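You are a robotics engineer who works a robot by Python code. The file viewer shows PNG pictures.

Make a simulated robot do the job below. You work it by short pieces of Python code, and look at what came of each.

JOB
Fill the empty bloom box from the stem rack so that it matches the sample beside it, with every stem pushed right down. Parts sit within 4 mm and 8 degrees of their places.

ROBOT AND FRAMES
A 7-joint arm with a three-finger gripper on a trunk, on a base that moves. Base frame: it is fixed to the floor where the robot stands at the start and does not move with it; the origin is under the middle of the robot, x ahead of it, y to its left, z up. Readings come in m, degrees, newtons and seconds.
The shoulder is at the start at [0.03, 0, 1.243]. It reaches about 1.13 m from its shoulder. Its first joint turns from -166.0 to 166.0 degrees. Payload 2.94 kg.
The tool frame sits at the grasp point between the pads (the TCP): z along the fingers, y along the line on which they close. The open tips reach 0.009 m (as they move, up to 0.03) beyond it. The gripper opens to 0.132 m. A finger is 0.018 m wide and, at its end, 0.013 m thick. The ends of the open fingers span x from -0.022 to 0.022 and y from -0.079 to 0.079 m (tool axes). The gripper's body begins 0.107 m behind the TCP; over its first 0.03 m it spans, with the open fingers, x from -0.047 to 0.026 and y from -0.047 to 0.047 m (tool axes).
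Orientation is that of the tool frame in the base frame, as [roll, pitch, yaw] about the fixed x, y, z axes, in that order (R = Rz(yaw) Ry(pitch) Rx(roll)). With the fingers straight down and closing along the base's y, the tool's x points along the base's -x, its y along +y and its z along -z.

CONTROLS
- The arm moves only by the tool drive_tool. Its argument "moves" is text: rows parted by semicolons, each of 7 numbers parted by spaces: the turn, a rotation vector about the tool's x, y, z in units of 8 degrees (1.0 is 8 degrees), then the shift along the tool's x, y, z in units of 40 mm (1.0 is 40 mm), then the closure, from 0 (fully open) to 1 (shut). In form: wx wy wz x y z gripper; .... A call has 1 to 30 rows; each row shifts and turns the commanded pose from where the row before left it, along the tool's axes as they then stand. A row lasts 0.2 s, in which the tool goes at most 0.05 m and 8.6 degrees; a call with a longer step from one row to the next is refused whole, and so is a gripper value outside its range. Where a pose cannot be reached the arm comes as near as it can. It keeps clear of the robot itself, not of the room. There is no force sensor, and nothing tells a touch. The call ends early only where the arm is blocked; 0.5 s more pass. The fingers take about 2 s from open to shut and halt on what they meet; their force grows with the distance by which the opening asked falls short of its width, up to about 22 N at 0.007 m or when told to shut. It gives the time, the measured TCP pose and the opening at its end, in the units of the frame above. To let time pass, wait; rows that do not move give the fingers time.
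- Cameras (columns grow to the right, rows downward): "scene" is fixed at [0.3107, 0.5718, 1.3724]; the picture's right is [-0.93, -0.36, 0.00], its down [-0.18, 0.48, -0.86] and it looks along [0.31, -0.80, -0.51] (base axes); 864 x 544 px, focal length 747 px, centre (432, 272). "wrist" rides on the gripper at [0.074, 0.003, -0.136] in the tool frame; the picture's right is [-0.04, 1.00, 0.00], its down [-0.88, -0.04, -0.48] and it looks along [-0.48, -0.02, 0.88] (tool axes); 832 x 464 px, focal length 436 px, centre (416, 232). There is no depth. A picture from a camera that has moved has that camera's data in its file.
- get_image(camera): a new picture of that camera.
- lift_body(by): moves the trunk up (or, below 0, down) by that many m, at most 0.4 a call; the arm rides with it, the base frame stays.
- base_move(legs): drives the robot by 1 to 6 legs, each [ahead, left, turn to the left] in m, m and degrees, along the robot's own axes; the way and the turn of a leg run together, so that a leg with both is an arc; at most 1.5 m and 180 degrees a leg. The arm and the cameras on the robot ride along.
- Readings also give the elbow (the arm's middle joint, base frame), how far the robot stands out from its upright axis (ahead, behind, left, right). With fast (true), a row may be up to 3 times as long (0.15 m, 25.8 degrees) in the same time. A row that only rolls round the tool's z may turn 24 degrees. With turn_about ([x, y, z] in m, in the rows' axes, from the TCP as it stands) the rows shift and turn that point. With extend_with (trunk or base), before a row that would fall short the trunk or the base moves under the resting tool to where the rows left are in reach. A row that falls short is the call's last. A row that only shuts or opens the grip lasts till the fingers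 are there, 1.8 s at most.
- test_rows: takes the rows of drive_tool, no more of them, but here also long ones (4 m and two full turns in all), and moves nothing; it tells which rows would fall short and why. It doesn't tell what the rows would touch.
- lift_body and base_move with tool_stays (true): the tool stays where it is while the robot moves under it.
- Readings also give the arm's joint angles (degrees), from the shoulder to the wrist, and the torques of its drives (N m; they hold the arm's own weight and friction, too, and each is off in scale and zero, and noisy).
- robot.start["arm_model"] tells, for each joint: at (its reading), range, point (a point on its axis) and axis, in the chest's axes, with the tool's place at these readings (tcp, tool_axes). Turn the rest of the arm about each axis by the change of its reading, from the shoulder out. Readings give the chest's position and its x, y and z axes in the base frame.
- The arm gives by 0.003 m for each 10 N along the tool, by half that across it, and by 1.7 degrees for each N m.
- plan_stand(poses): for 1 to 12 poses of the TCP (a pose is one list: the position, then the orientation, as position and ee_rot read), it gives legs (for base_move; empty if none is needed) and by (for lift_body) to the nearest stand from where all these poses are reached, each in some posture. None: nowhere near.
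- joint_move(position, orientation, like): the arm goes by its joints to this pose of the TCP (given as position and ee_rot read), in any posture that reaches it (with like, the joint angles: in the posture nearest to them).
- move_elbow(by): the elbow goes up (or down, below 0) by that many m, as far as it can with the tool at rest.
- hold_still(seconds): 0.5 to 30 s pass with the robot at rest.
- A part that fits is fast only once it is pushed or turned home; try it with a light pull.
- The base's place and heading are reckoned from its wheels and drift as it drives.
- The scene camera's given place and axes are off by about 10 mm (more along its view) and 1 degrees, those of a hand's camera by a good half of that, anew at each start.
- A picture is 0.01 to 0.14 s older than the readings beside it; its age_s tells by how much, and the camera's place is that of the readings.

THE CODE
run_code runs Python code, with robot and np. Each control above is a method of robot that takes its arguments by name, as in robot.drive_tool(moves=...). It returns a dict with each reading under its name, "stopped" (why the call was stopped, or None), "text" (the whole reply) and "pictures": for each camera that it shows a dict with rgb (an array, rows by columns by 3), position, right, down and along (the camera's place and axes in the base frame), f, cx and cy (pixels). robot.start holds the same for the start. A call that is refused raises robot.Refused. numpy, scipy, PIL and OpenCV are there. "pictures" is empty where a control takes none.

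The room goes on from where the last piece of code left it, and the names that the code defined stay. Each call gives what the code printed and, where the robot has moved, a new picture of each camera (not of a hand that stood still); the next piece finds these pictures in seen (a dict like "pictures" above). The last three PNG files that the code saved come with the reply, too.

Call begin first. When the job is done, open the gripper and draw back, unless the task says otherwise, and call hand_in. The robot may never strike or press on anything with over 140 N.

Request:
begin()

```text
The code runs in /workdir/runs/start0.
clock: 0.0
position: [0.3018, -0.2566, 1.0387]
ee_rot: [179.9, -0.1, -180.0]
width: 0.1321
joint angles: [43.6, -4.9, 33.7, 120.5, 0.1, 30.6, -43.7]
joint torques: [0.59, -15.32, -17.51, -9.05, 0.02, 0.01, -0.08]
elbow: [0.1221, -0.0864, 1.6438]
trunk travel left (down, up): [-0.307, 0.233]
robot x, y, heading: [-0.0029, -0.0011, 0.0]
stands out: [0.368, 0.27, 0.271, 0.345]
chest position: [0.0027, -0.0018, 1.2431]
chest axes: [[1.0, 0.0, -0.0023], [0.0, 1.0, 0.0008], [0.0023, -0.0008, 1.0]]
at 0 s; pictures: scene, wrist
```

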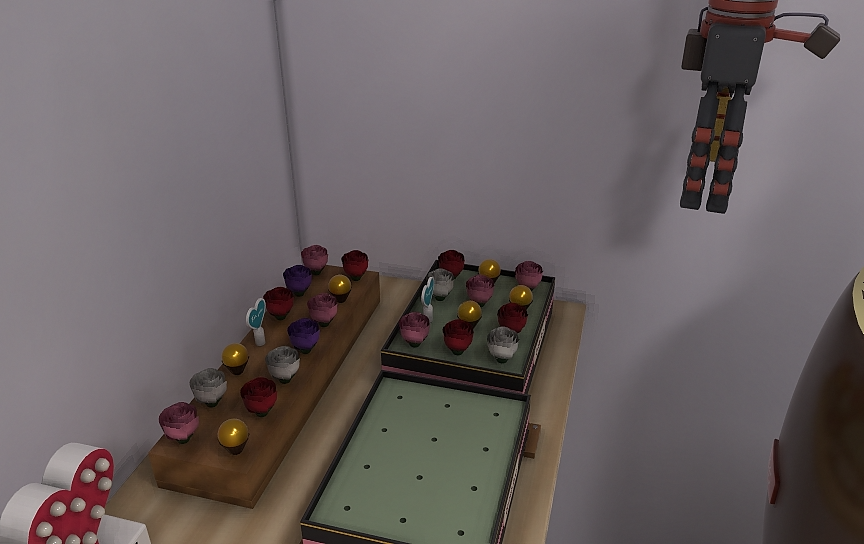

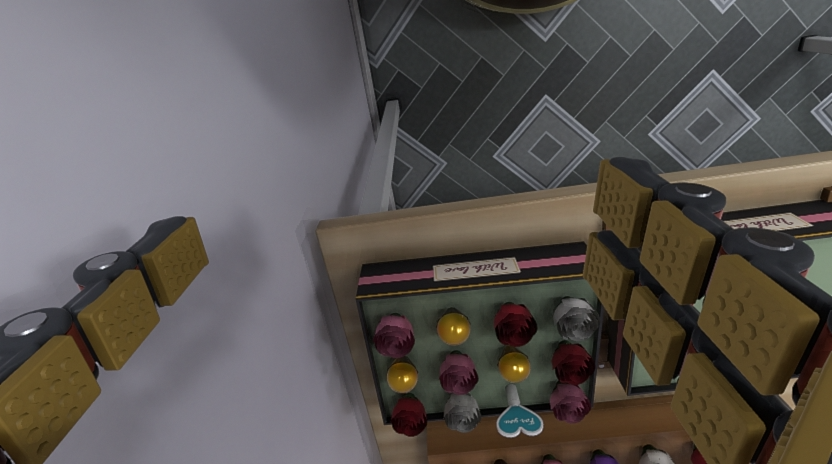

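```python
import numpy as np, cv2, os
from PIL import Image
print({k:(v if k not in('pictures','text') else '...') for k,v in robot.start.items()})
for k,p in robot.start['pictures'].items():
    print(k,{a:b for a,b in p.items() if a!='rgb'})
im=robot.start['pictures']['scene']['rgb']
Image.fromarray(im[220:544,120:620]).resize((1500,972),Image.LANCZOS).save('a.png')
print(os.listdir('.'))
```

```text
{'stopped': None, 'text': '...', 'clock': 0.0, 'position': [0.3018, -0.2566, 1.0387], 'ee_rot': [179.9, -0.1, -180.0], 'width': 0.1321, 'joint angles': [43.6, -4.9, 33.7, 120.5, 0.1, 30.6, -43.7], 'joint torques': [0.59, -15.32, -17.51, -9.05, 0.02, 0.01, -0.08], 'elbow': [0.1221, -0.0864, 1.6438], 'trunk travel left (down, up)': [-0.307, 0.233], 'robot x, y, heading': [-0.0029, -0.0011, 0.0], 'stands out': [0.368, 0.27, 0.271, 0.345], 'chest position': [0.0027, -0.0018, 1.2431], 'chest axes': [[1.0, 0.0, -0.0023], [0.0, 1.0, 0.0008], [0.0023, -0.0008, 1.0]], 'pictures': '...', 'arm_model': {'at': [43.59, -4.89, 33.68, 120.51, 0.09, 30.65, -43.67], 'range': [[-164.0, 164.0], [-84.0, 118.0], [-26.0, 95.0], [2.0, 147.0], [-164.0, 164.0], [-115.0, 115.0], [-172.0, 172.0]], 'point': [[0.0275, 0.0008, -0.1769], [0.0271, 0.0009, 0.0011], [0.0128, 0.0142, 0.2239], [0.1168, -0.085, 0.4001], [0.1917, -0.1562, 0.308], [0.2961, -0.2552, 0.067], [0.2963, -0.2552, -0.003]], 'axis': [[0.0023, -0.0008, -1.0], [0.6895, 0.7243, 0.0011], [0.6895, 0.7243, 0.0011], [0.6895, 0.7243, 0.0011], [0.3718, -0.3527, -0.8587], [0.6905, 0.7233, 0.0019], [0.0036, -0.0008, -1.0]], 'slides': [False, False, False, False, False, False, False], 'tcp': [0.297, -0.2554, -0.201], 'tool_axes': [[-1.0, -0.0001, -0.0036], [-0.0001, 1.0, -0.0008], [0.0036, -0.0008, -1.0]]}}
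scene {'position': array([0.3107, 0.5718, 1.3724]), 'right': array([-0.9341, -0.357 ,  0.    ]), 'down': array([-0.1821,  0.4766, -0.86  ]), 'along': array([ 0.307 , -0.8034, -0.5102]), 'f': 747.3, 'cx': 432.0, 'cy': 272.0, 'age_s': 0.105}
wrist {'position': array([ 0.2291, -0.2553,  1.1745]), 'right': array([4.220e-02, 9.991e-01, 7.000e-04]), 'down': array([ 0.8797, -0.0374,  0.474 ]), 'along': array([ 0.4736, -0.0194, -0.8805]), 'f': 436.5, 'cx': 416.0, 'cy': 232.0, 'age_s': 0.115}
['now.json', '.link', '.new', 'a.png', '.mark', '.shown', 'printed.txt', 'pics']
at 0 s; pictures: a.png
```

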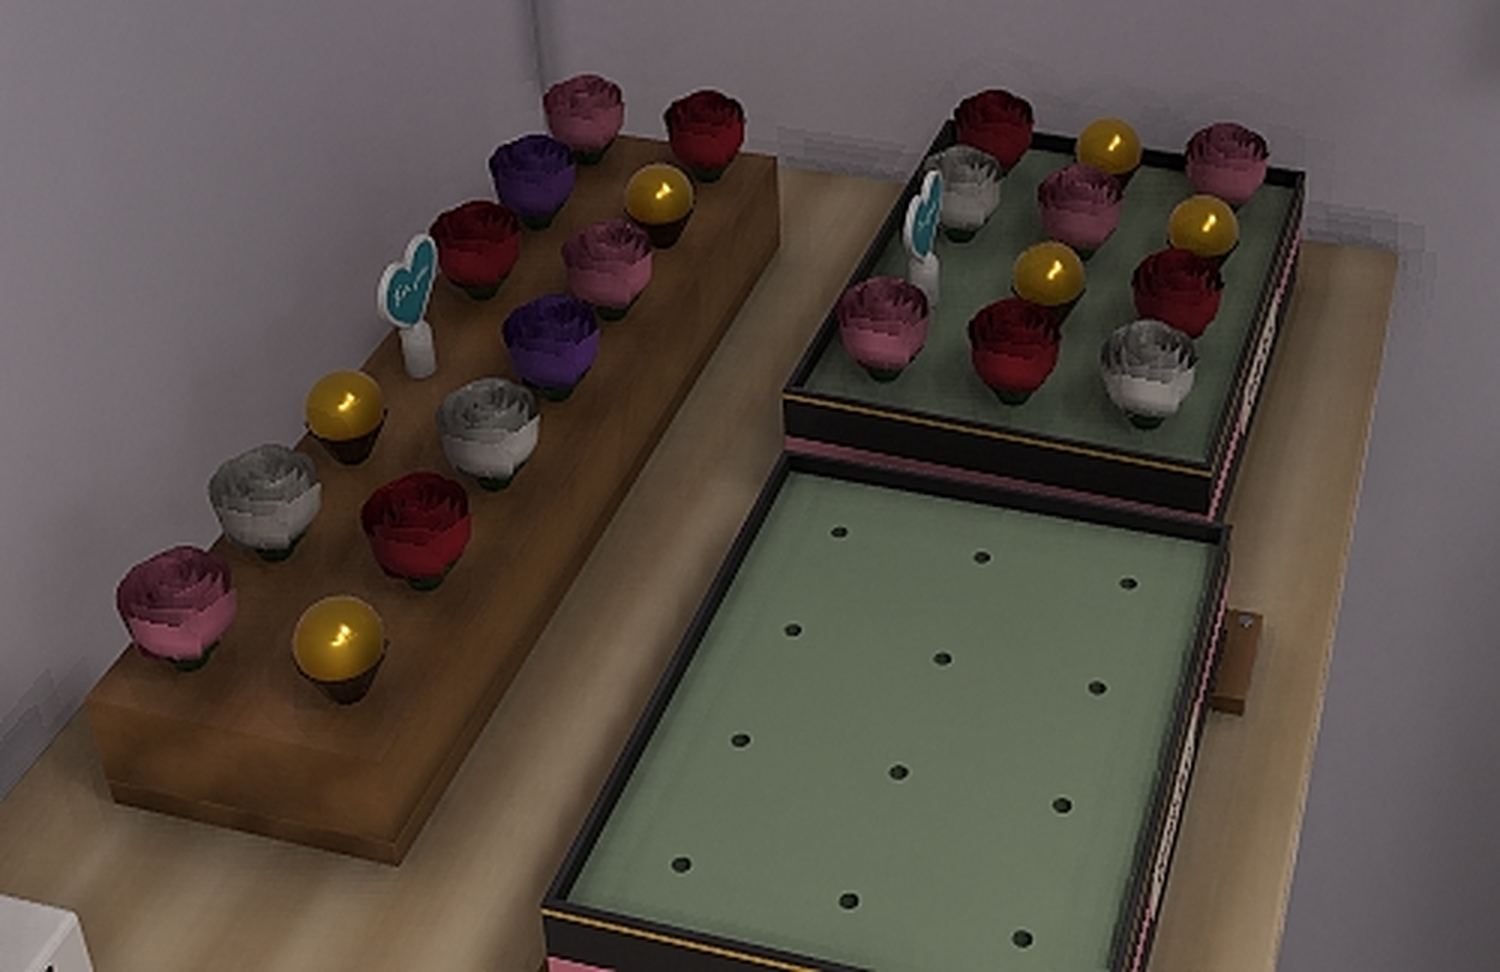

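```python
from scipy.spatial.transform import Rotation as Rot
np.set_printoptions(precision=4,suppress=True,linewidth=150)
def ray(p,u,v):
    d=p['along']+p['right']*(u-p['cx'])/p['f']+p['down']*(v-p['cy'])/p['f']
    return np.array(p['position']),d/np.linalg.norm(d)
def tri(rays):
    A=np.zeros((3,3));b=np.zeros(3)
    for o,d in rays:
        M=np.eye(3)-np.outer(d,d);A+=M;b+=M@o
    x=np.linalg.solve(A,b)
    return x,[np.linalg.norm((np.eye(3)-np.outer(d,d))@(x-o)) for o,d in rays]
def onz(p,u,v,z):
    o,d=ray(p,u,v);return o+d*(z-o[2])/d[2]
def proj(p,X):
    r=np.array(X)-p['position'];z=r@p['along']
    return np.array([p['cx']+p['f']*(r@p['right'])/z,p['cy']+p['f']*(r@p['down'])/z])
S0=robot.start['pictures']['scene'];W0=robot.start['pictures']['wrist']
for s,w in [((489,269),(402,377)),((520,296),(453,327)),((469,311),(514,367)),((585,304),(318,222)),((554,277),(357,296))]:
    print(tri([ray(S0,*s),ray(W0,*w)]))
```

```text
(array([ 0.5563, -0.2816,  0.8577]), [np.float64(0.005480712839266824), np.float64(0.00548071283926664)])
(array([ 0.4984, -0.2311,  0.8554]), [np.float64(0.004065317836514832), np.float64(0.0040653178365149326)])
(array([ 0.5483, -0.1716,  0.858 ]), [np.float64(0.0046987594176513695), np.float64(0.004698759417651203)])
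(array([ 0.4287, -0.3644,  0.7741]), [np.float64(0.00013442479406431415), np.float64(0.0001344247940643427)])
(array([ 0.4724, -0.3204,  0.8386]), [np.float64(0.0032535086392896), np.float64(0.0032535086392896455)])
at 0 s; pictures: none, as the robot has not moved
```

```python
def c(u,v): return (u/3+120,v/3+220)
holes_s=[(840,532),(982,557),(1128,583),(793,630),(942,658),(1097,688),(741,740),(899,772),(1062,805),(681,864),(849,901),(1022,939)]
for h in holes_s: print(onz(S0,*c(*h),0.825))
print()
rack_s=[(584,115),(705,128),(533,175),(660,196),(476,242),(608,263),(410,280),(551,340),(345,408),(489,424),(265,492),(416,523),(178,598),(338,640)]
for h in rack_s: print(onz(S0,*c(*h),0.865))
print(robot.start['text'])
```

```text
[ 0.5754 -0.0206  0.825 ]
[ 0.5211 -0.0263  0.825 ]
[ 0.4669 -0.0318  0.825 ]
[0.5702 0.034  0.825 ]
[0.5161 0.0284 0.825 ]
[0.4614 0.0231 0.825 ]
[0.5648 0.0885 0.825 ]
[0.5104 0.083  0.825 ]
[0.4562 0.0775 0.825 ]
[0.5598 0.1431 0.825 ]
[0.5051 0.1377 0.825 ]
[0.4509 0.1324 0.825 ]

[ 0.7796 -0.204   0.865 ]
[ 0.7227 -0.2131  0.865 ]
[ 0.7748 -0.1491  0.865 ]
[ 0.715  -0.1532  0.865 ]
[ 0.77   -0.0932  0.865 ]
[ 0.7111 -0.0987  0.865 ]
[ 0.7802 -0.0589  0.865 ]
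[ 0.706  -0.0424  0.865 ]
[0.7562 0.0236 0.865 ]
[0.701  0.0129 0.865 ]
[0.7547 0.0755 0.865 ]
[0.6956 0.071  0.865 ]
[0.7488 0.1323 0.865 ]
[0.6876 0.1304 0.865 ]
clock: 0.0
position: [0.3018, -0.2566, 1.0387]
ee_rot: [179.9, -0.1, -180.0]
width: 0.1321
joint angles: [43.6, -4.9, 33.7, 120.5, 0.1, 30.6, -43.7]
joint torques: [0.59, -15.32, -17.51, -9.05, 0.02, 0.01, -0.08]
elbow: [0.1221, -0.0864, 1.6438]
trunk travel left (down, up): [-0.307, 0.233]
robot x, y, heading: [-0.0029, -0.0011, 0.0]
stands out: [0.368, 0.27, 0.271, 0.345]
chest position: [0.0027, -0.0018, 1.2431]
chest axes: [[1.0, 0.0, -0.0023], [0.0, 1.0, 0.0008], [0.0023, -0.0008, 1.0]]
at 0 s; pictures: none, as the robot has not moved
```

```python
import pickle
def Rm(e): return Rot.from_euler('xyz',e,degrees=True).as_matrix()
def Rdown(yaw=0,tilt=0):
    # fingers down; yaw about base z; tilt about tool y
    return Rot.from_euler('z',yaw,degrees=True).as_matrix()@np.diag([-1.,1,-1])@Rot.from_euler('y',tilt,degrees=True).as_matrix()
class St: pass
st=St(); st.last=robot.start; st.g=0.0
st.p=np.array(robot.start['position']); st.R=Rm(robot.start['ee_rot'])
def upd(r):
    st.last=r; st.p=np.array(r['position']); st.R=Rm(r['ee_rot']); return r
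def rows_to(p0,R0,p1,R1,g,step=0.04,astep=7.5,nmin=1):
    rv=Rot.from_matrix(R0.T@R1).as_rotvec()
    n=max(nmin,int(np.ceil(np.linalg.norm(p1-p0)/step)),int(np.ceil(np.degrees(np.linalg.norm(rv))/astep)))
    rows=[];R=R0
    for i in range(n):
        d=R.T@(p1-p0)/n
        rows.append(list(np.degrees(rv)/n/8)+list(d/0.04)+[g])
        R=R@Rot.from_rotvec(rv/n).as_matrix()
    return rows
def fmt(rows): return '; '.join(' '.join('%.5f'%x for x in r) for r in rows)
def show(r=None):
    r=r or st.last
    print('t',r['clock'],'p',r['position'],'rot',r['ee_rot'],'w',r['width'],'stop',r['stopped'],'q',r['joint angles'])
def go(p,R=None,g=None,step=0.04,astep=7.5,quiet=False):
    p=np.array(p,float); R=st.R if R is None else R; g=st.g if g is None else g; st.g=g
    rows=rows_to(st.p,st.R,p,R,g,step,astep)
    for i in range(0,len(rows),30):
        r=upd(robot.drive_tool(moves=fmt(rows[i:i+30])))
        if r['stopped']: print('STOP',r['stopped']);break
    if not quiet:
        print('err mm',(st.p-p)*1000,'deg',np.degrees(Rot.from_matrix(st.R@R.T).as_rotvec()));show()
    return r
shots=[]
def snap(cam='wrist',keep=True):
    r=robot.get_image(camera=cam); p=dict(r['pictures'][cam]); p['tp']=st.p.copy();p['tR']=st.R.copy();p['cam']=cam
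    if keep: shots.append(p)
    return p
r=go([0.42,0.0,1.04],Rdown(0))
print(r['text']); print(r['pictures'].keys())
r=robot.get_image(camera='wrist');print(r['text'],r.keys())
```

```text
err mm [0.  3.5 0.1] deg [ 0.1     0.1    -0.0001]
t 2.8 p [0.42, 0.0035, 1.0401] rot [179.9, -0.1, -180.0] w 0.1321 stop None q [-0.3, -3.5, 33.5, 118.3, 0.1, 31.6, 0.3]
clock: 2.8
position: [0.42, 0.0035, 1.0401]
ee_rot: [179.9, -0.1, -180.0]
width: 0.1321
joint angles: [-0.3, -3.5, 33.5, 118.3, 0.1, 31.6, 0.3]
joint torques: [0.47, -16.35, -18.37, -8.83, 0.06, 0.0, -0.1]
elbow: [0.1609, 0.0036, 1.6419]
joints allow a turn about the tool's z of: [170.0, -170.0]
trunk travel left (down, up): [-0.307, 0.233]
robot x, y, heading: [-0.0029, -0.0011, 0.0]
stands out: [0.473, 0.27, 0.274, 0.27]
chest position: [0.0043, 0.0013, 1.2418]
chest axes: [[1.0, 0.0001, -0.0032], [-0.0001, 1.0, -0.0009], [0.0032, 0.0009, 1.0]]
dict_keys([])
taken dict_keys(['stopped', 'text', 'taken', 'pictures'])
at 3 s; pictures: scene, wrist
```

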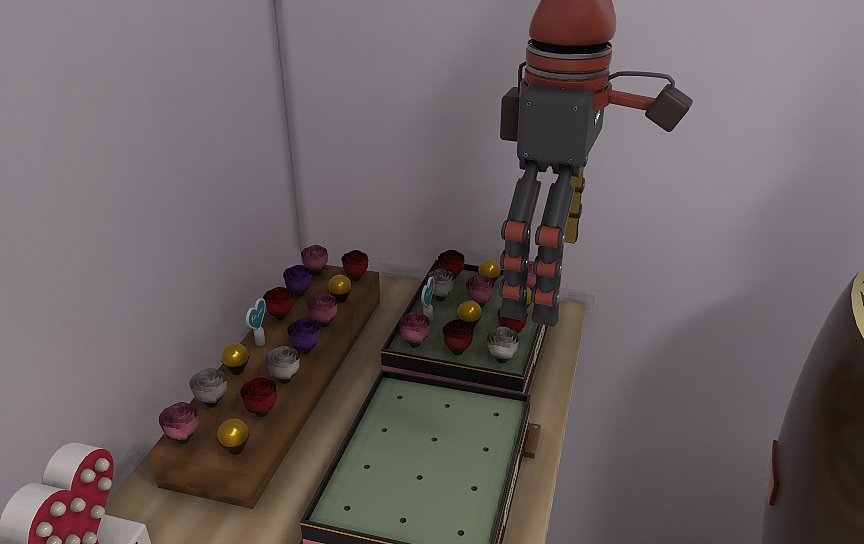

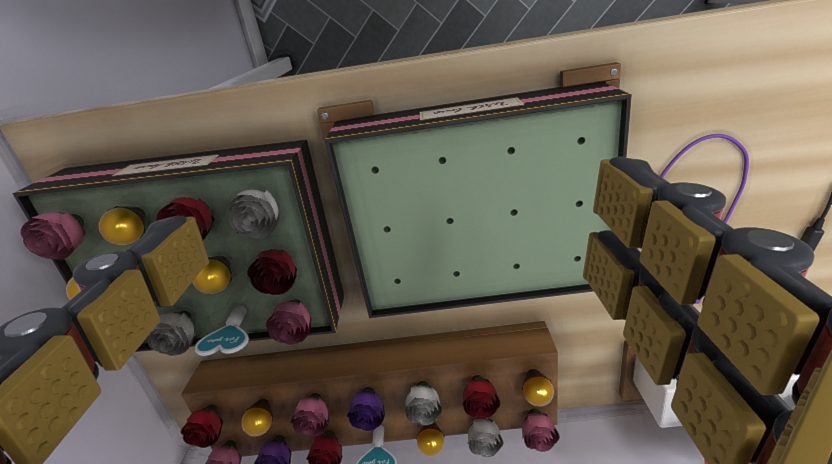

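```python
snap('wrist'); 
poses=[([0.47,0.03,0.98],0,0),([0.50,0.04,0.94],5,0),([0.50,0.02,0.98],45,0),([0.50,0.02,0.98],90,0),([0.50,0.07,0.98],-45,0),([0.50,0.08,0.98],-90,0),([0.52,0.05,1.0],0,0)]
for p,y,t in poses:
    go(p,Rdown(y,t)); robot.hold_still(seconds=0.5); upd(robot.hold_still(seconds=0.5)); snap('wrist')
def mont(ims,cols,name,scale=1):
    h=max(i.shape[0] for i in ims);w=max(i.shape[1] for i in ims);rows=(len(ims)+cols-1)//cols
    M=np.zeros((rows*h,cols*w,3),np.uint8)
    for k,i in enumerate(ims): M[k//cols*h:k//cols*h+i.shape[0],k%cols*w:k%cols*w+i.shape[1]]=i
    I=Image.fromarray(M)
    if scale!=1: I=I.resize((int(I.width*scale),int(I.height*scale)),Image.LANCZOS)
    I.save(name)
mont([s['rgb'] for s in shots],2,'a.png')
```

```text
err mm [-1.7 -3.5 -0.1] deg [ 0.1     0.1    -0.0001]
t 4.0 p [0.4683, 0.0265, 0.9799] rot [179.9, -0.1, -180.0] w 0.1321 stop None q [-3.3, 7.0, 36.1, 109.8, 0.0, 26.9, 3.3]
err mm [-1.6  0.6  1.4] deg [-0.4809 -0.2424 -0.1009]
t 6.0 p [0.4984, 0.0406, 0.9414] rot [-179.5, 0.2, -175.1] w 0.1321 stop None q [-5.2, 13.7, 37.2, 104.0, -0.9, 24.5, 1.2]
err mm [-1.9  0.1  0. ] deg [ 0.2831 -0.2826  0.1   ]
t 8.6 p [0.4981, 0.0201, 0.98] rot [180.0, 0.4, -134.9] w 0.1321 stop None q [-2.3, 9.8, 35.2, 105.9, 0.5, 28.6, -43.2]
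err mm [1.2 0.4 3.1] deg [-0.1003  0.0997  0.2999]
t 12.2 p [0.5012, 0.0204, 0.9831] rot [179.9, -0.1, -89.7] w 0.1321 stop None q [-2.3, 10.0, 35.1, 105.3, -0.2, 29.4, -87.8]
err mm [-1.3 -0.9 -2.2] deg [-0.0004 -0.1414 -0.2999]
t 17.5 p [0.4987, 0.0691, 0.9778] rot [179.9, 0.1, 134.7] w 0.1321 stop None q [-8.4, 10.3, 35.6, 104.8, -0.2, 28.9, 53.9]
err mm [-0.7  0.   0. ] deg [-0.1997  0.3002 -0.1005]
t 20.1 p [0.4993, 0.08, 0.98] rot [-179.7, 0.2, 89.9] w 0.1321 stop None q [-9.6, 10.6, 35.4, 104.3, 0.1, 29.8, 99.6]
err mm [ 1.4  1.3 -1.1] deg [ 0.4002  0.1997 -0.1007]
t 23.8 p [0.5214, 0.0513, 0.9989] rot [179.6, -0.2, 179.9] w 0.1321 stop None q [-5.6, 10.6, 34.0, 102.1, 0.8, 33.1, 5.0]
at 25 s; pictures: scene, wrist, a.png
```

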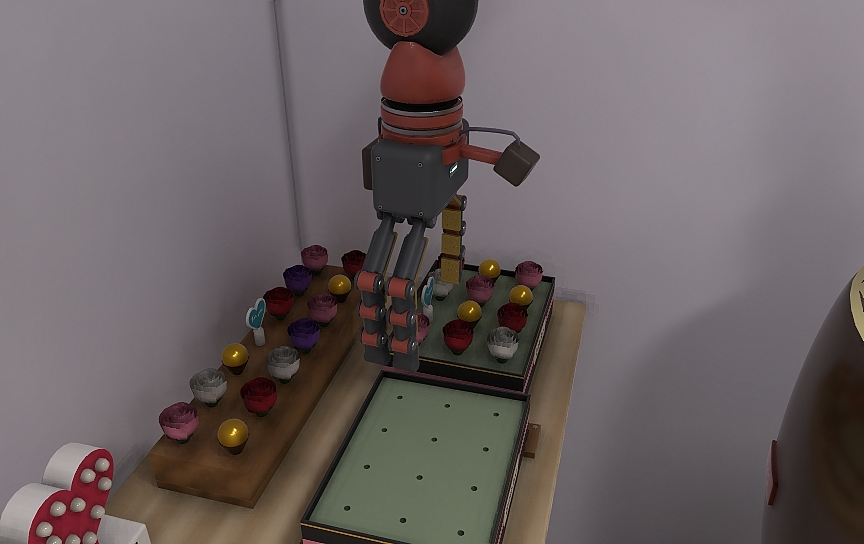

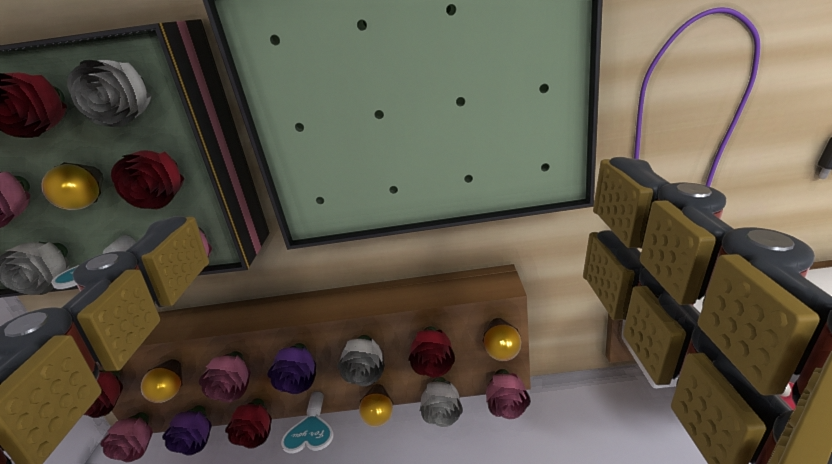

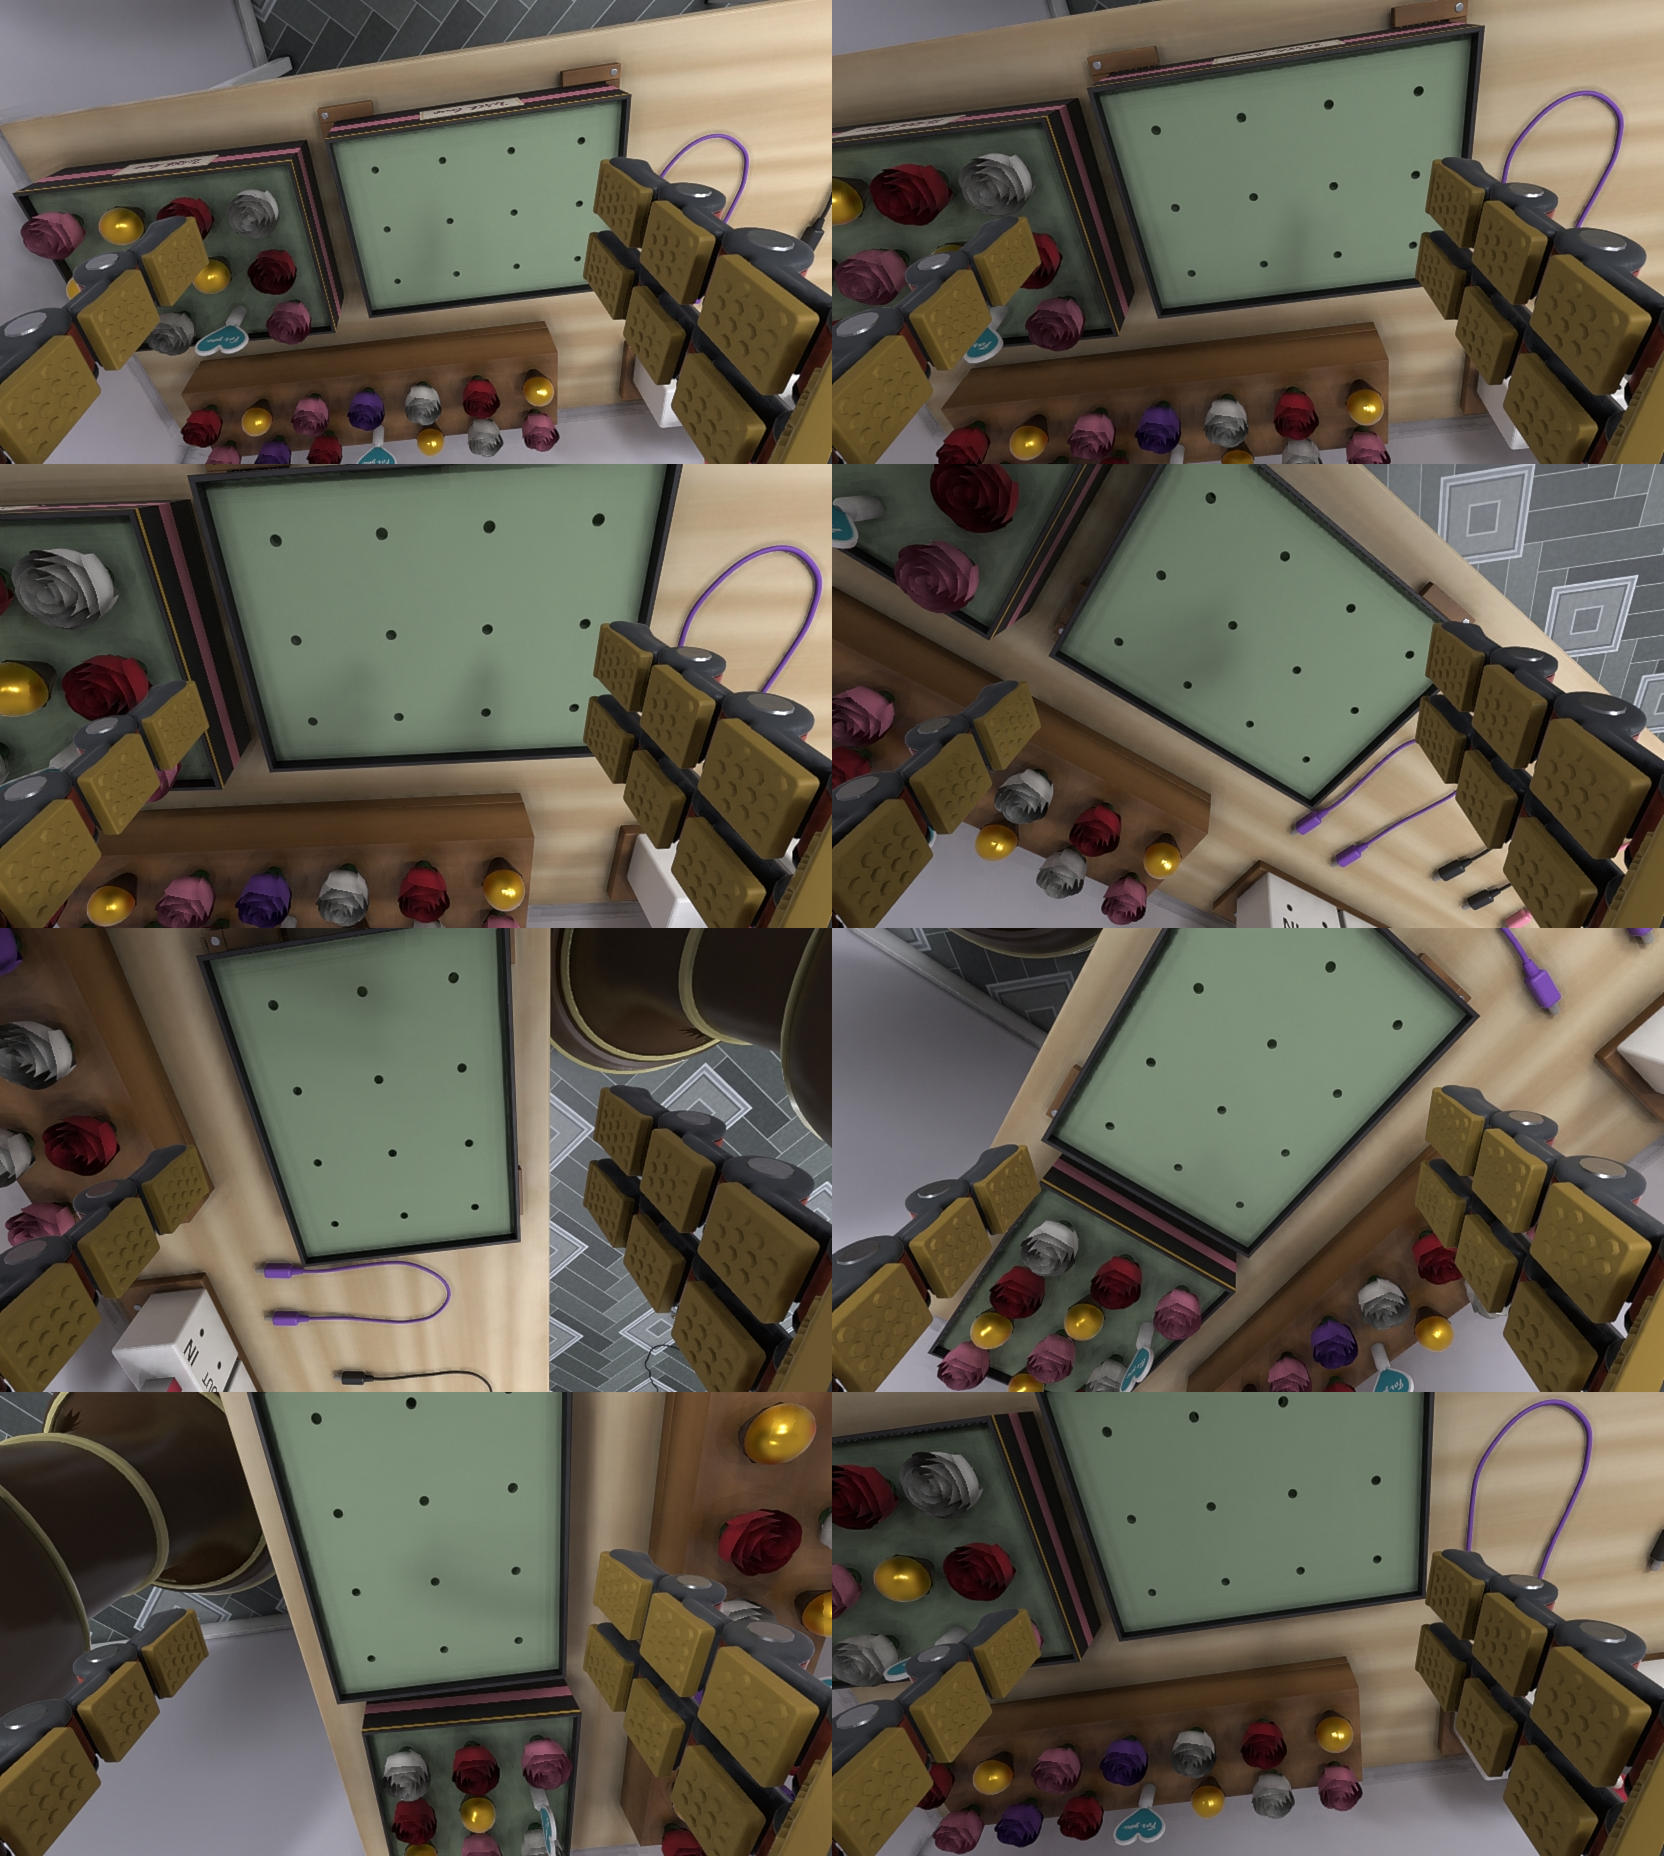

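```python
from scipy import ndimage as ndi
from scipy.optimize import least_squares
def find_holes(p,amin=8,amax=400):
    im=p['rgb'].astype(float); G=im[...,1]
    bg=cv2.medianBlur(p['rgb'],31).astype(float)
    green=(bg[...,1]>bg[...,0]+6)&(bg[...,1]>bg[...,2]+6)&(bg[...,1]>70)
    d=(bg[...,1]-G)/np.maximum(bg[...,1],1)
    m=(d>0.35)&green
    lab,n=ndi.label(m);out=[]
    for i,s in enumerate(ndi.find_objects(lab)):
        a=(lab[s]==i+1).sum();h=s[0].stop-s[0].start;w=s[1].stop-s[1].start
        if a<amin or a>amax or h>2*w or w>2*h or a<0.55*h*w: continue
        if s[0].start<3 or s[1].start<3 or s[0].stop>G.shape[0]-3 or s[1].stop>G.shape[1]-3: continue
        s2=(slice(s[0].start-2,s[0].stop+2),slice(s[1].start-2,s[1].stop+2))
        wt=np.clip((d[s2]-0.08)/0.45,0,1); yy,xx=np.mgrid[s2]
        out.append(((wt*xx).sum()/wt.sum()+0.5,(wt*yy).sum()/wt.sum()+0.5,wt.sum(),w,h))
    return np.array(out)
H0=np.array([onz(S0,*c(*h),0.825) for h in holes_s])
for s in shots:
    hs=find_holes(s); s['holes']=hs
    P=np.array([onz(s,h[0],h[1],0.825) for h in hs])
    dd=np.linalg.norm(P[:,None]-H0[None],axis=2)
    s['hid']=dd.argmin(1); s['hd']=dd.min(1)
    print(len(hs),s['hid'],(s['hd']*1000).round(0))
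    Rc=np.array([s['right'],s['down'],s['along']]).T
    print('  cam in tool',s['tR'].T@(s['position']-s['tp']),np.degrees(Rot.from_matrix(s['tR'].T@Rc).as_rotvec()))
```

```text
13 [11  8  5  2 10 10  7  4  1  9  6  3  0] [ 7.  6.  6.  7.  9. 25.  9.  8.  9. 11. 11. 11. 12.]
  cam in tool [ 0.074   0.0028 -0.1351] [-21.8158 -22.9037  90.4358]
14 [11  8  5  2 10 10  7  4  1  9  6  3  0  0] [ 5.  4.  4.  7. 18.  8.  7.  7.  9. 11. 10. 11. 13. 55.]
  cam in tool [ 0.074   0.0031 -0.138 ] [-21.8097 -22.9363  90.377 ]
14 [11  8  5  2 10  7 10  4  1  9  6  3  0  0] [ 4.  2.  3.  6.  6.  5. 17.  6.  8.  9.  9.  9. 12. 49.]
  cam in tool [ 0.075   0.0042 -0.1344] [-21.9678 -22.9645  90.3142]
14 [ 2  8  5  1  8  4  0 11  7  3  0 10  6  9] [ 8. 32.  8. 12.  9. 11. 16. 11. 13. 15. 53. 14. 16. 17.]
  cam in tool [ 0.0736  0.0035 -0.1373] [-21.9689 -22.9046  90.3399]
12 [ 2  1  0  5  4  3  8  7  6 11 10  9] [11. 14. 17. 12. 15. 18. 14. 17. 19. 16. 19. 21.]
  cam in tool [ 0.0766  0.0032 -0.135 ] [-21.8657 -22.8821  90.4349]
13 [10  8  9  7  5  6  4  2  3  1  0  2  2] [  4.   6.   3.   2.   6.   1.   4.   8.   3.   6.   6. 125. 141.]
  cam in tool [ 0.0743  0.0039 -0.1362] [-21.9395 -22.9463  90.5261]
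12 [10 11  6  7  8  3  4  5  0  1  2  0] [  9.  11.   5.   6.   9.   2.   4.   7.   1.   3.   7. 223.]
  cam in tool [ 0.0733  0.0045 -0.1363] [-21.8903 -22.8378  90.467 ]
12 [ 8  5  2 10  7  4  1  9  6  3  0  0] [ 2.  4.  7.  2.  2.  4.  7.  4.  5.  6.  9. 51.]
  cam in tool [ 0.0749  0.0008 -0.1348] [-22.1094 -22.7344  90.1765]
at 25 s; pictures: none, as the robot has not moved
```

```python
for s in shots:
    keep=[]
    for i in set(s['hid']):
        js=np.where(s['hid']==i)[0]; j=js[s['hd'][js].argmin()]
        if s['hd'][j]<0.024: keep.append(j)
    s['obs']=[(s['hid'][j],s['holes'][j,0],s['holes'][j,1]) for j in keep]
def camR(s): 
    U,_,Vt=np.linalg.svd(np.array([s['right'],s['down'],s['along']]).T); return U@Vt
def grid(g):
    x,y,z,a,px,py=g; ca,sa=np.cos(a),np.sin(a); out=[]
    for j in range(4):
        for i in range(3):
            u=(1-i)*px; v=(j-1.5)*py
            out.append([x+ca*u-sa*v,y+sa*u+ca*v,z])
    return np.array(out)
Rct=Rot.from_matrix([s['tR'].T@camR(s) for s in shots]).mean().as_matrix(); pct=np.array([0.074,0.003,-0.136])
def pose_of(s,mode):
    if mode=='cam': return np.array(s['position']),camR(s)
    return s['tp']+s['tR']@pct, s['tR']@Rct
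def pr(o,R,f,X,k1=0,cx=416,cy=232):
    q=(np.atleast_2d(X)-o)@R; n=q[:,:2]/q[:,2:]; n=n*(1+k1*(n**2).sum(1,keepdims=True))
    return n*f+[cx,cy]
def res(x,mode,use):
    G=grid(x[:6]);out=[]
    for s in use:
        o,R=pose_of(s,mode); o=o+R@x[6:9]; R=R@Rot.from_rotvec(x[9:12]).as_matrix()
        ob=np.array(s['obs']); out.append((pr(o,R,436.5*(1+x[12]),G[ob[:,0].astype(int)],x[13])-ob[:,1:]).ravel())
    out.append([x[12]*100,x[13]*10])
    return np.concatenate(out)
for mode in ['cam','tcp']:
    x0=np.r_[0.513,0.056,0.825,0.1,0.055,0.055,np.zeros(8)]
    f=least_squares(res,x0,args=(mode,shots),x_scale=0.01)
    print(mode,f.x,np.sqrt((f.fun**2).mean()))
    k=0
    for s in shots:
        n=len(s['obs'])*2; e=f.fun[k:k+n].reshape(-1,2);k+=n;print('   ',e.mean(0),e.std(0))
```

```text
cam [ 0.5154  0.0614  0.8142  0.096   0.0533  0.0532  0.0055 -0.0096  0.0281  0.0082  0.005   0.0097  0.0147  0.0121] 0.79505144537118
    [0.1068 0.6761] [0.2626 0.1674]
    [ 0.6342 -0.1832] [0.386  0.1679]
    [0.0407 0.8434] [0.593  0.4314]
    [-0.6823 -2.0939] [0.2534 0.0969]
    [0.1485 0.2866] [0.1354 0.1398]
    [0.5439 0.304 ] [0.1167 0.2092]
    [-1.1735 -0.2955] [0.2547 0.2108]
    [0.3668 0.4938] [0.136 0.111]
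tcp [ 0.515   0.0625  0.8375  0.0884  0.0538  0.0538  0.01    0.0013  0.0063  0.0087 -0.0077  0.0132  0.0088  0.0027] 0.8222232386151687
    [ 0.0931 -0.4493] [0.2172 0.106 ]
    [0.3212 0.6009] [0.3291 0.2762]
    [ 0.6933 -0.4431] [0.2493 0.3307]
    [0.4955 1.3196] [0.166  0.1819]
    [-0.1827 -1.7246] [0.2674 0.1731]
    [0.6964 0.2414] [0.1062 0.1838]
    [-1.3096  0.1339] [0.2107 0.2348]
    [-1.0155  0.3444] [0.4896 0.3492]
at 25 s; pictures: none, as the robot has not moved
```

```python
st.cp=st.p.copy(); st.cR=st.R.copy(); log=[]
def send(rows):
    for i in range(0,len(rows),30):
        r=upd(robot.drive_tool(moves=fmt(rows[i:i+30])))
        if r['stopped']: print('STOP',r['stopped'],r['text']);break
    return r
def go(p,R=None,g=None,step=0.04,astep=7.5,quiet=False):
    p=np.array(p,float); R=st.cR if R is None else R; g=st.g if g is None else g; st.g=g
    r=send(rows_to(st.cp,st.cR,p,R,g,step,astep))
    st.cp=p.copy(); st.cR=R.copy()
    e=(st.p-p)*1000; ea=np.degrees(Rot.from_matrix(st.R@R.T).as_rotvec()); log.append((p.copy(),R.copy(),e,ea))
    if not quiet: print('at',p,'err mm',e.round(1),'deg',ea.round(2),'w',r['width'],'t',r['clock'],'chest',r['chest position'])
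    return r
def snap(cam='wrist',keep=True):
    r=robot.get_image(camera=cam); p=dict(r['pictures'][cam]); p['tp']=st.p.copy();p['tR']=st.R.copy();p['cam']=cam;p['cp']=st.cp.copy();p['cR']=st.cR.copy();p['rd']=st.last
    if keep: shots.append(p)
    return p
def wait(t=0.5): return upd(robot.hold_still(seconds=t))
def Rg(yaw=0,ty=0,tx=0): return Rdown(yaw,ty)@Rot.from_euler('x',tx,degrees=True).as_matrix()
old=shots[:]; shots=[]
poses=[([0.50,0.05,0.96],5,0,0),([0.53,0.05,0.96],5,20,0),([0.53,0.05,1.02],5,25,0),([0.46,0.05,0.95],5,-15,0),([0.50,0.03,0.96],5,0,20),([0.50,0.08,0.96],5,0,-20),
([0.51,0.05,0.91],5,0,0),([0.51,0.05,0.94],50,15,0),([0.51,0.03,0.94],95,0,0),([0.51,0.03,0.97],95,20,0),([0.51,0.03,0.97],130,0,0),([0.49,0.05,1.05],5,0,0),([0.51,0.07,0.94],-40,15,0),([0.51,0.08,0.94],-85,0,0),([0.51,0.06,0.98],-85,20,0),([0.51,0.06,0.98],-130,0,0),([0.50,0.05,0.96],5,0,0)]
for p,y,ty,tx in poses:
    go(p,Rg(y,ty,tx)); wait(); snap('wrist')
mont([s['rgb'] for s in shots],4,'a.png',0.5)
```

```text
at [0.5  0.05 0.96] err mm [-0.6 -1.3  0.6] deg [-0.11  0.09  0.3 ] w 0.1321 t 25.8 chest [0.0061, 0.0009, 1.2409]
at [0.53 0.05 0.96] err mm [-0.1 -2.3  0. ] deg [0.09 0.01 0.27] w 0.1321 t 27.4 chest [0.0081, 0.0018, 1.2406]
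at [0.53 0.05 1.02] err mm [ 0.3 -2.5  2.9] deg [ 0.21 -0.28  0.42] w 0.1321 t 28.7 chest [0.0063, 0.0015, 1.2414]
at [0.46 0.05 0.95] err mm [ 0.2 -4.3  0.3] deg [-0.07 -0.31  0.37] w 0.1321 t 30.9 chest [0.004, 0.0015, 1.2416]
at [0.5  0.03 0.96] err mm [ 1.6 -3.8  0.6] deg [-0.09 -0.11  0.4 ] w 0.1321 t 33.2 chest [0.004, 0.0029, 1.2325]
at [0.5  0.08 0.96] err mm [ 0.5 -2.5 -0.5] deg [-0.28 -0.23 -0.  ] w 0.1321 t 35.9 chest [0.0044, 0.0011, 1.2411]
at [0.51 0.05 0.91] err mm [-0.7  0.6  1.1] deg [ 0.04 -0.4   0.1 ] w 0.1321 t 37.5 chest [0.0056, 0.0021, 1.2416]
at [0.51 0.05 0.94] err mm [-0.7 -2.4  0.2] deg [0.12 0.15 0.35] w 0.1321 t 39.7 chest [0.0055, 0.0023, 1.2416]
at [0.51 0.03 0.94] err mm [-0.7 -2.6 -1.1] deg [ 0.02 -0.2   0.6 ] w 0.1321 t 42.1 chest [0.0048, 0.002, 1.2405]
at [0.51 0.03 0.97] err mm [ 0.7 -2.   0.6] deg [ 0.12 -0.18  0.37] w 0.1321 t 43.6 chest [0.0041, 0.0031, 1.2407]
at [0.51 0.03 0.97] err mm [ 0.1 -0.9  0.4] deg [-0.1  -0.35  0.6 ] w 0.1321 t 45.6 chest [0.0053, 0.0023, 1.2413]
at [0.49 0.05 1.05] err mm [-1.1 -1.2  0.1] deg [-0.37 -0.33 -0.  ] w 0.1321 t 49.9 chest [0.005, 0.0009, 1.241]
at [0.51 0.07 0.94] err mm [-1.7 -0.4 -0.9] deg [-0.01  0.14  0.43] w 0.1321 t 52.3 chest [0.0062, 0.0009, 1.2407]
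at [0.51 0.08 0.94] err mm [-1.3 -2.  -0.8] deg [0.1  0.01 0.2 ] w 0.1321 t 54.7 chest [0.0068, 0.0011, 1.2403]
at [0.51 0.06 0.98] err mm [ 0.1 -1.5  1. ] deg [ 0.13 -0.37  0.36] w 0.1321 t 56.4 chest [0.0042, 0.0002, 1.2401]
at [0.51 0.06 0.98] err mm [-2.5  0.2  0. ] deg [-0.12 -0.29  0.4 ] w 0.1321 t 59.4 chest [0.0043, 0.0031, 1.242]
at [0.5  0.05 0.96] err mm [-2.  -0.6 -0.8] deg [-0.19 -0.12  0.5 ] w 0.1321 t 64.7 chest [0.0043, 0.0031, 1.2419]
at 65 s; pictures: scene, wrist, a.png
```

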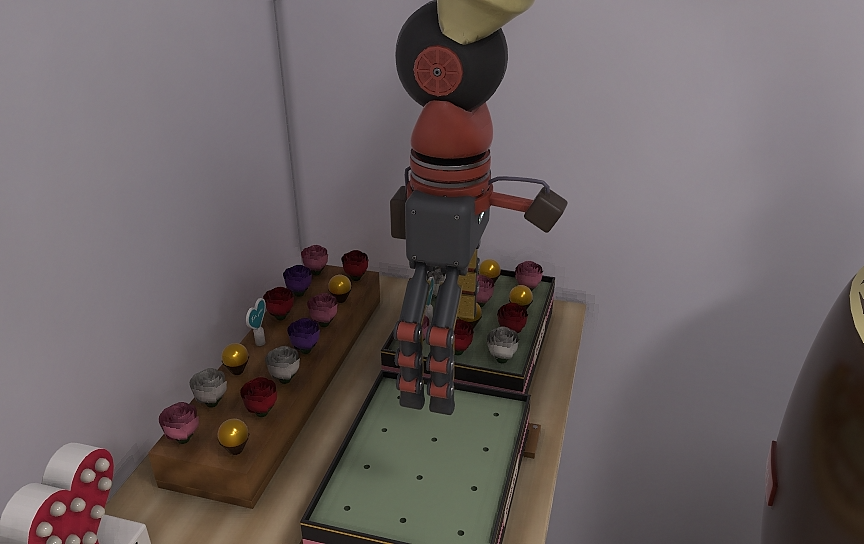

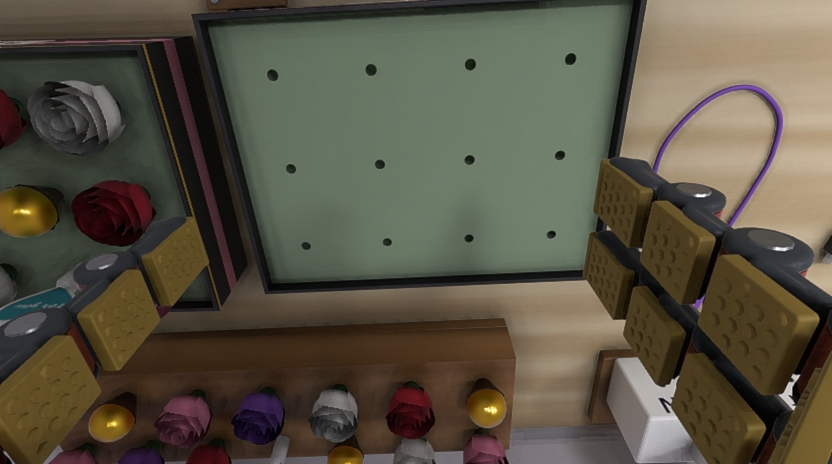

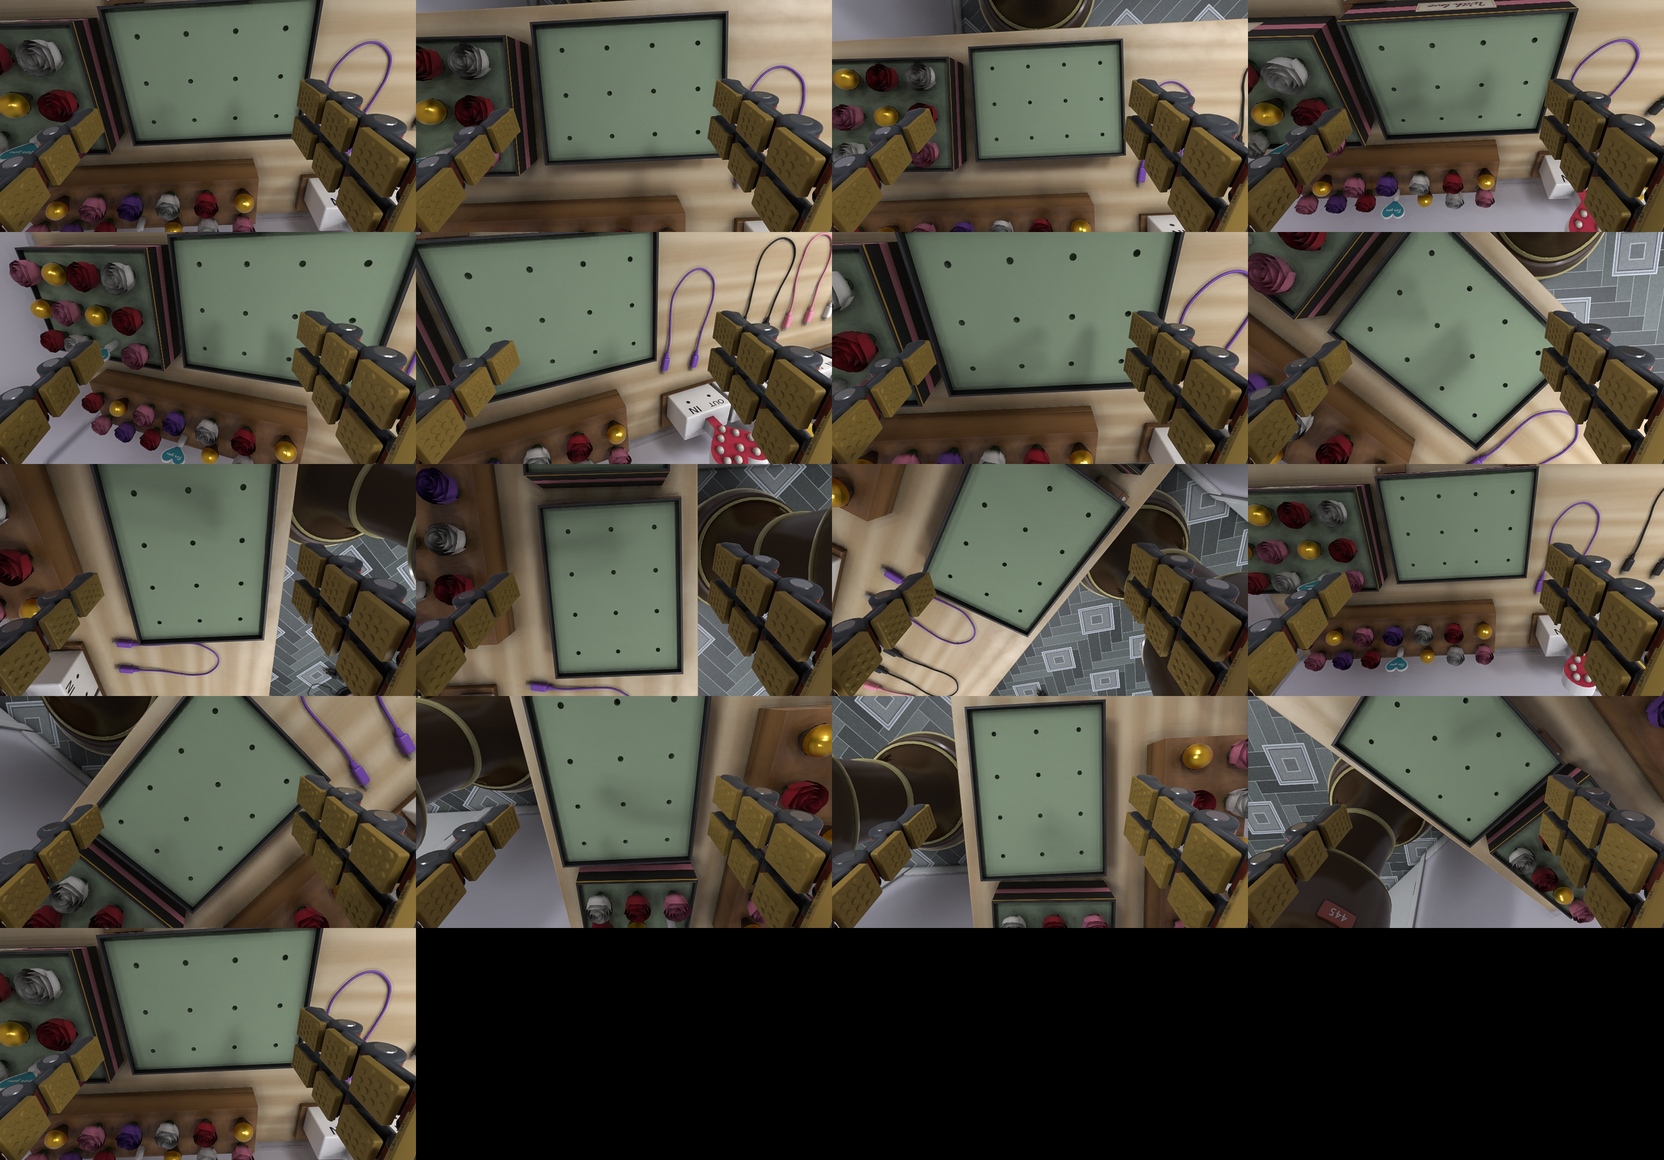

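```python
G0=grid([0.515,0.062,0.825,0.092,0.0537,0.0537])
def assoc(s):
    hs=find_holes(s); s['holes']=hs
    if len(hs)==0: s['obs']=[];return
    P=np.array([onz(s,h[0],h[1],0.825) for h in hs])
    dd=np.linalg.norm(P[:,None]-G0[None],axis=2); hid=dd.argmin(1); hd=dd.min(1); s['obs']=[]
    for i in set(hid):
        js=np.where(hid==i)[0]; j=js[hd[js].argmin()]
        if hd[j]<0.017: s['obs'].append((i,hs[j,0],hs[j,1]))
for s in shots: assoc(s)
print([len(s['obs']) for s in shots])
E=np.array([l[2] for l in log]);EA=np.array([l[3] for l in log]);print(E.mean(0),E.std(0),EA.mean(0),EA.std(0))
offR=Rot.from_rotvec(np.radians(EA.mean(0))).as_matrix()
def pose_of(s,mode):
    if mode=='cam': return np.array(s['position']),camR(s)
    if mode=='cmd':
        R=offR@s['cR']; return s['cp']+E.mean(0)/1000+R@pct,R@Rct
    return s['tp']+s['tR']@pct, s['tR']@Rct
fits={}
for mode in ['cam','tcp','cmd']:
    x0=np.r_[0.513,0.056,0.825,0.1,0.055,0.055,np.zeros(8)]
    f=least_squares(res,x0,args=(mode,shots),x_scale=0.01,loss='soft_l1'); fits[mode]=f
    print(mode,f.x,np.sqrt((f.fun**2).mean()))
    k=0
    if mode=='cmd':
      for s in shots:
        n=len(s['obs'])*2; e=f.fun[k:k+n].reshape(-1,2);k+=n;print('   ',e.mean(0),e.std(0))
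```

```text
[11, 12, 12, 11, 11, 9, 11, 11, 11, 11, 9, 12, 11, 11, 12, 11, 12]
[-0.4647 -1.7353  0.2176] [1.0192 1.264  0.9313] [-0.0299 -0.1625  0.3329] [0.1529 0.1771 0.1714]
cam [ 0.5151  0.0624  0.8304  0.0976  0.0542  0.0542  0.0083 -0.0026  0.0128  0.0038 -0.0026  0.0058  0.0016 -0.0058] 0.93491976785023
tcp [ 0.5153  0.0623  0.8332  0.0963  0.0537  0.0537  0.0077 -0.0001  0.0125  0.0102 -0.0003  0.0079  0.003  -0.0061] 0.8497995171172565
cmd [ 0.5152  0.0619  0.8336  0.0956  0.0533  0.0533  0.0086 -0.0012  0.0137  0.0076 -0.0054  0.0071  0.0004  0.0223] 1.6102309842358167
    [-0.4928  0.0882] [0.2295 0.2897]
    [ 0.2195 -0.1621] [0.3582 0.3299]
    [-0.344   0.2666] [0.1983 0.1913]
    [-3.1382  0.2299] [0.7746 0.3975]
    [-1.8641  2.8078] [0.7299 0.5503]
    [-2.5724  1.2442] [0.2374 0.401 ]
    [3.9249 1.7059] [0.8851 0.4624]
    [ 0.6892 -0.1685] [0.4131 0.4273]
    [ 1.5294 -1.8397] [0.2935 0.1428]
    [0.3815 0.4047] [0.155  0.2059]
    [-0.69   -0.6167] [0.4203 0.277 ]
    [1.0428 0.1731] [0.5311 0.1994]
    [-0.2501 -3.8291] [0.5876 0.2989]
    [-0.8759 -0.3895] [0.3971 0.143 ]
    [2.4005 0.6757] [0.1434 0.1965]
    [-1.0095 -0.2137] [0.3579 0.1583]
    [ 0.8445 -1.9481] [0.331  0.3755]
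at 65 s; pictures: none, as the robot has not moved
```

```python
cal=[s for s in old+shots]
for s in old: assoc(s)
def pose_avg(s):
    o1,R1=pose_of(s,'cam');o2,R2=pose_of(s,'tcp')
    R=Rot.from_matrix([R1,R2]).mean().as_matrix()
    t=((o1-R1@Rct.T@pct)+s['tp'])/2
    return t,R@Rct.T
def resBA(x):
    g=np.r_[x[:5],x[4]];G=grid(g);out=[]
    pc=pct+x[5:8];Rc=Rct@Rot.from_rotvec(x[8:11]).as_matrix()
    for k,s in enumerate(cal):
        t,R=s['avg'];d=x[13+6*k:19+6*k]
        t=t+d[:3];R=Rot.from_rotvec(d[3:]).as_matrix()@R
        ob=np.array(s['obs'])
        out.append(((pr(t+R@pc,R@Rc,436.5*(1+x[11]),G[ob[:,0].astype(int)],x[12])-ob[:,1:])/0.12).ravel())
        out.append(d[:3]/0.0005);out.append(d[3:]/np.radians(0.1))
    out.append([x[11]/0.003,x[12]/0.01])
    return np.concatenate(out)
for s in cal: s['avg']=pose_avg(s)
x0=np.r_[0.515,0.062,0.832,0.096,0.054,np.zeros(8),np.zeros(6*len(cal))]
f=least_squares(resBA,x0,x_scale=0.001,loss='soft_l1')
x=f.x;print(x[:13],np.sqrt((f.fun**2).mean()))
C=np.linalg.inv(f.jac.T@f.jac);print('sd',np.sqrt(np.diag(C))[:13]*1000)
D=x[13:].reshape(-1,6);print(D[:,:3].std(0)*1000,np.degrees(D[:,3:].std(0)))
PC=pct+x[5:8];RC=Rct@Rot.from_rotvec(x[8:11]).as_matrix();FW=436.5*(1+x[11]);K1=x[12];GP=np.r_[x[:5],x[4]];G=grid(GP)
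print(PC,G)
for nm in ['tcp','cam']:
    e=[]
    for k,s in enumerate(cal):
        t,R=s['avg'];t=t+D[k,:3];R=Rot.from_rotvec(D[k,3:]).as_matrix()@R
        o,Rc=pose_of(s,nm);Rt=Rc@Rct.T;tt=o-Rt@pct
        e.append(np.r_[(tt-t)*1000,np.degrees(Rot.from_matrix(Rt@R.T).as_rotvec())])
    print(nm,np.std(e,0))
Sc=snap('scene',False);print(find_holes(S0,4,80))
```

```text
[ 0.5152  0.0623  0.8313  0.0962  0.0543 -0.004   0.0068  0.0118  0.0037  0.002   0.0083 -0.0008 -0.0008] 0.3919483958265143
sd [0.1637 0.1759 0.7588 2.3332 0.1829 0.3681 0.2772 0.9207 0.4947 1.0949 2.1376 1.2509 1.0761]
[0.3419 0.3941 0.4116] [0.0408 0.0347 0.0343]
[ 0.07    0.0098 -0.1242] [[ 0.577  -0.0136  0.8313]
 [ 0.523  -0.0188  0.8313]
 [ 0.4689 -0.024   0.8313]
 [ 0.5718  0.0405  0.8313]
 [ 0.5178  0.0353  0.8313]
 [ 0.4637  0.03    0.8313]
 [ 0.5666  0.0945  0.8313]
 [ 0.5125  0.0893  0.8313]
 [ 0.4585  0.0841  0.8313]
 [ 0.5614  0.1486  0.8313]
 [ 0.5073  0.1434  0.8313]
 [ 0.4533  0.1382  0.8313]]
tcp [0.4513 0.5899 0.6253 0.0596 0.0574 0.0614]
cam [0.5186 0.6563 0.6722 0.0442 0.0426 0.049 ]
[[399.8731 397.5234  14.0501   6.       3.    ]
 [447.3454 405.895   16.1843   5.       4.    ]
 [496.1912 414.6369  15.338    6.       3.    ]
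 [384.3201 430.0839  17.2378   5.       4.    ]
 [434.2683 439.6843  18.3132   6.       4.    ]
 [485.7846 449.3895  19.3753   6.       5.    ]
 [366.9559 466.8967  21.082    6.       4.    ]
 [419.6416 477.5538  22.8192   6.       5.    ]
 [474.0618 488.5443  24.3643   6.       5.    ]
 [347.1559 508.3279  26.0727   6.       5.    ]
 [403.0382 520.4529  26.6454   6.       5.    ]
 [460.8423 533.0527  30.1623   6.       6.    ]]
at 65 s; pictures: none, as the robot has not moved
```

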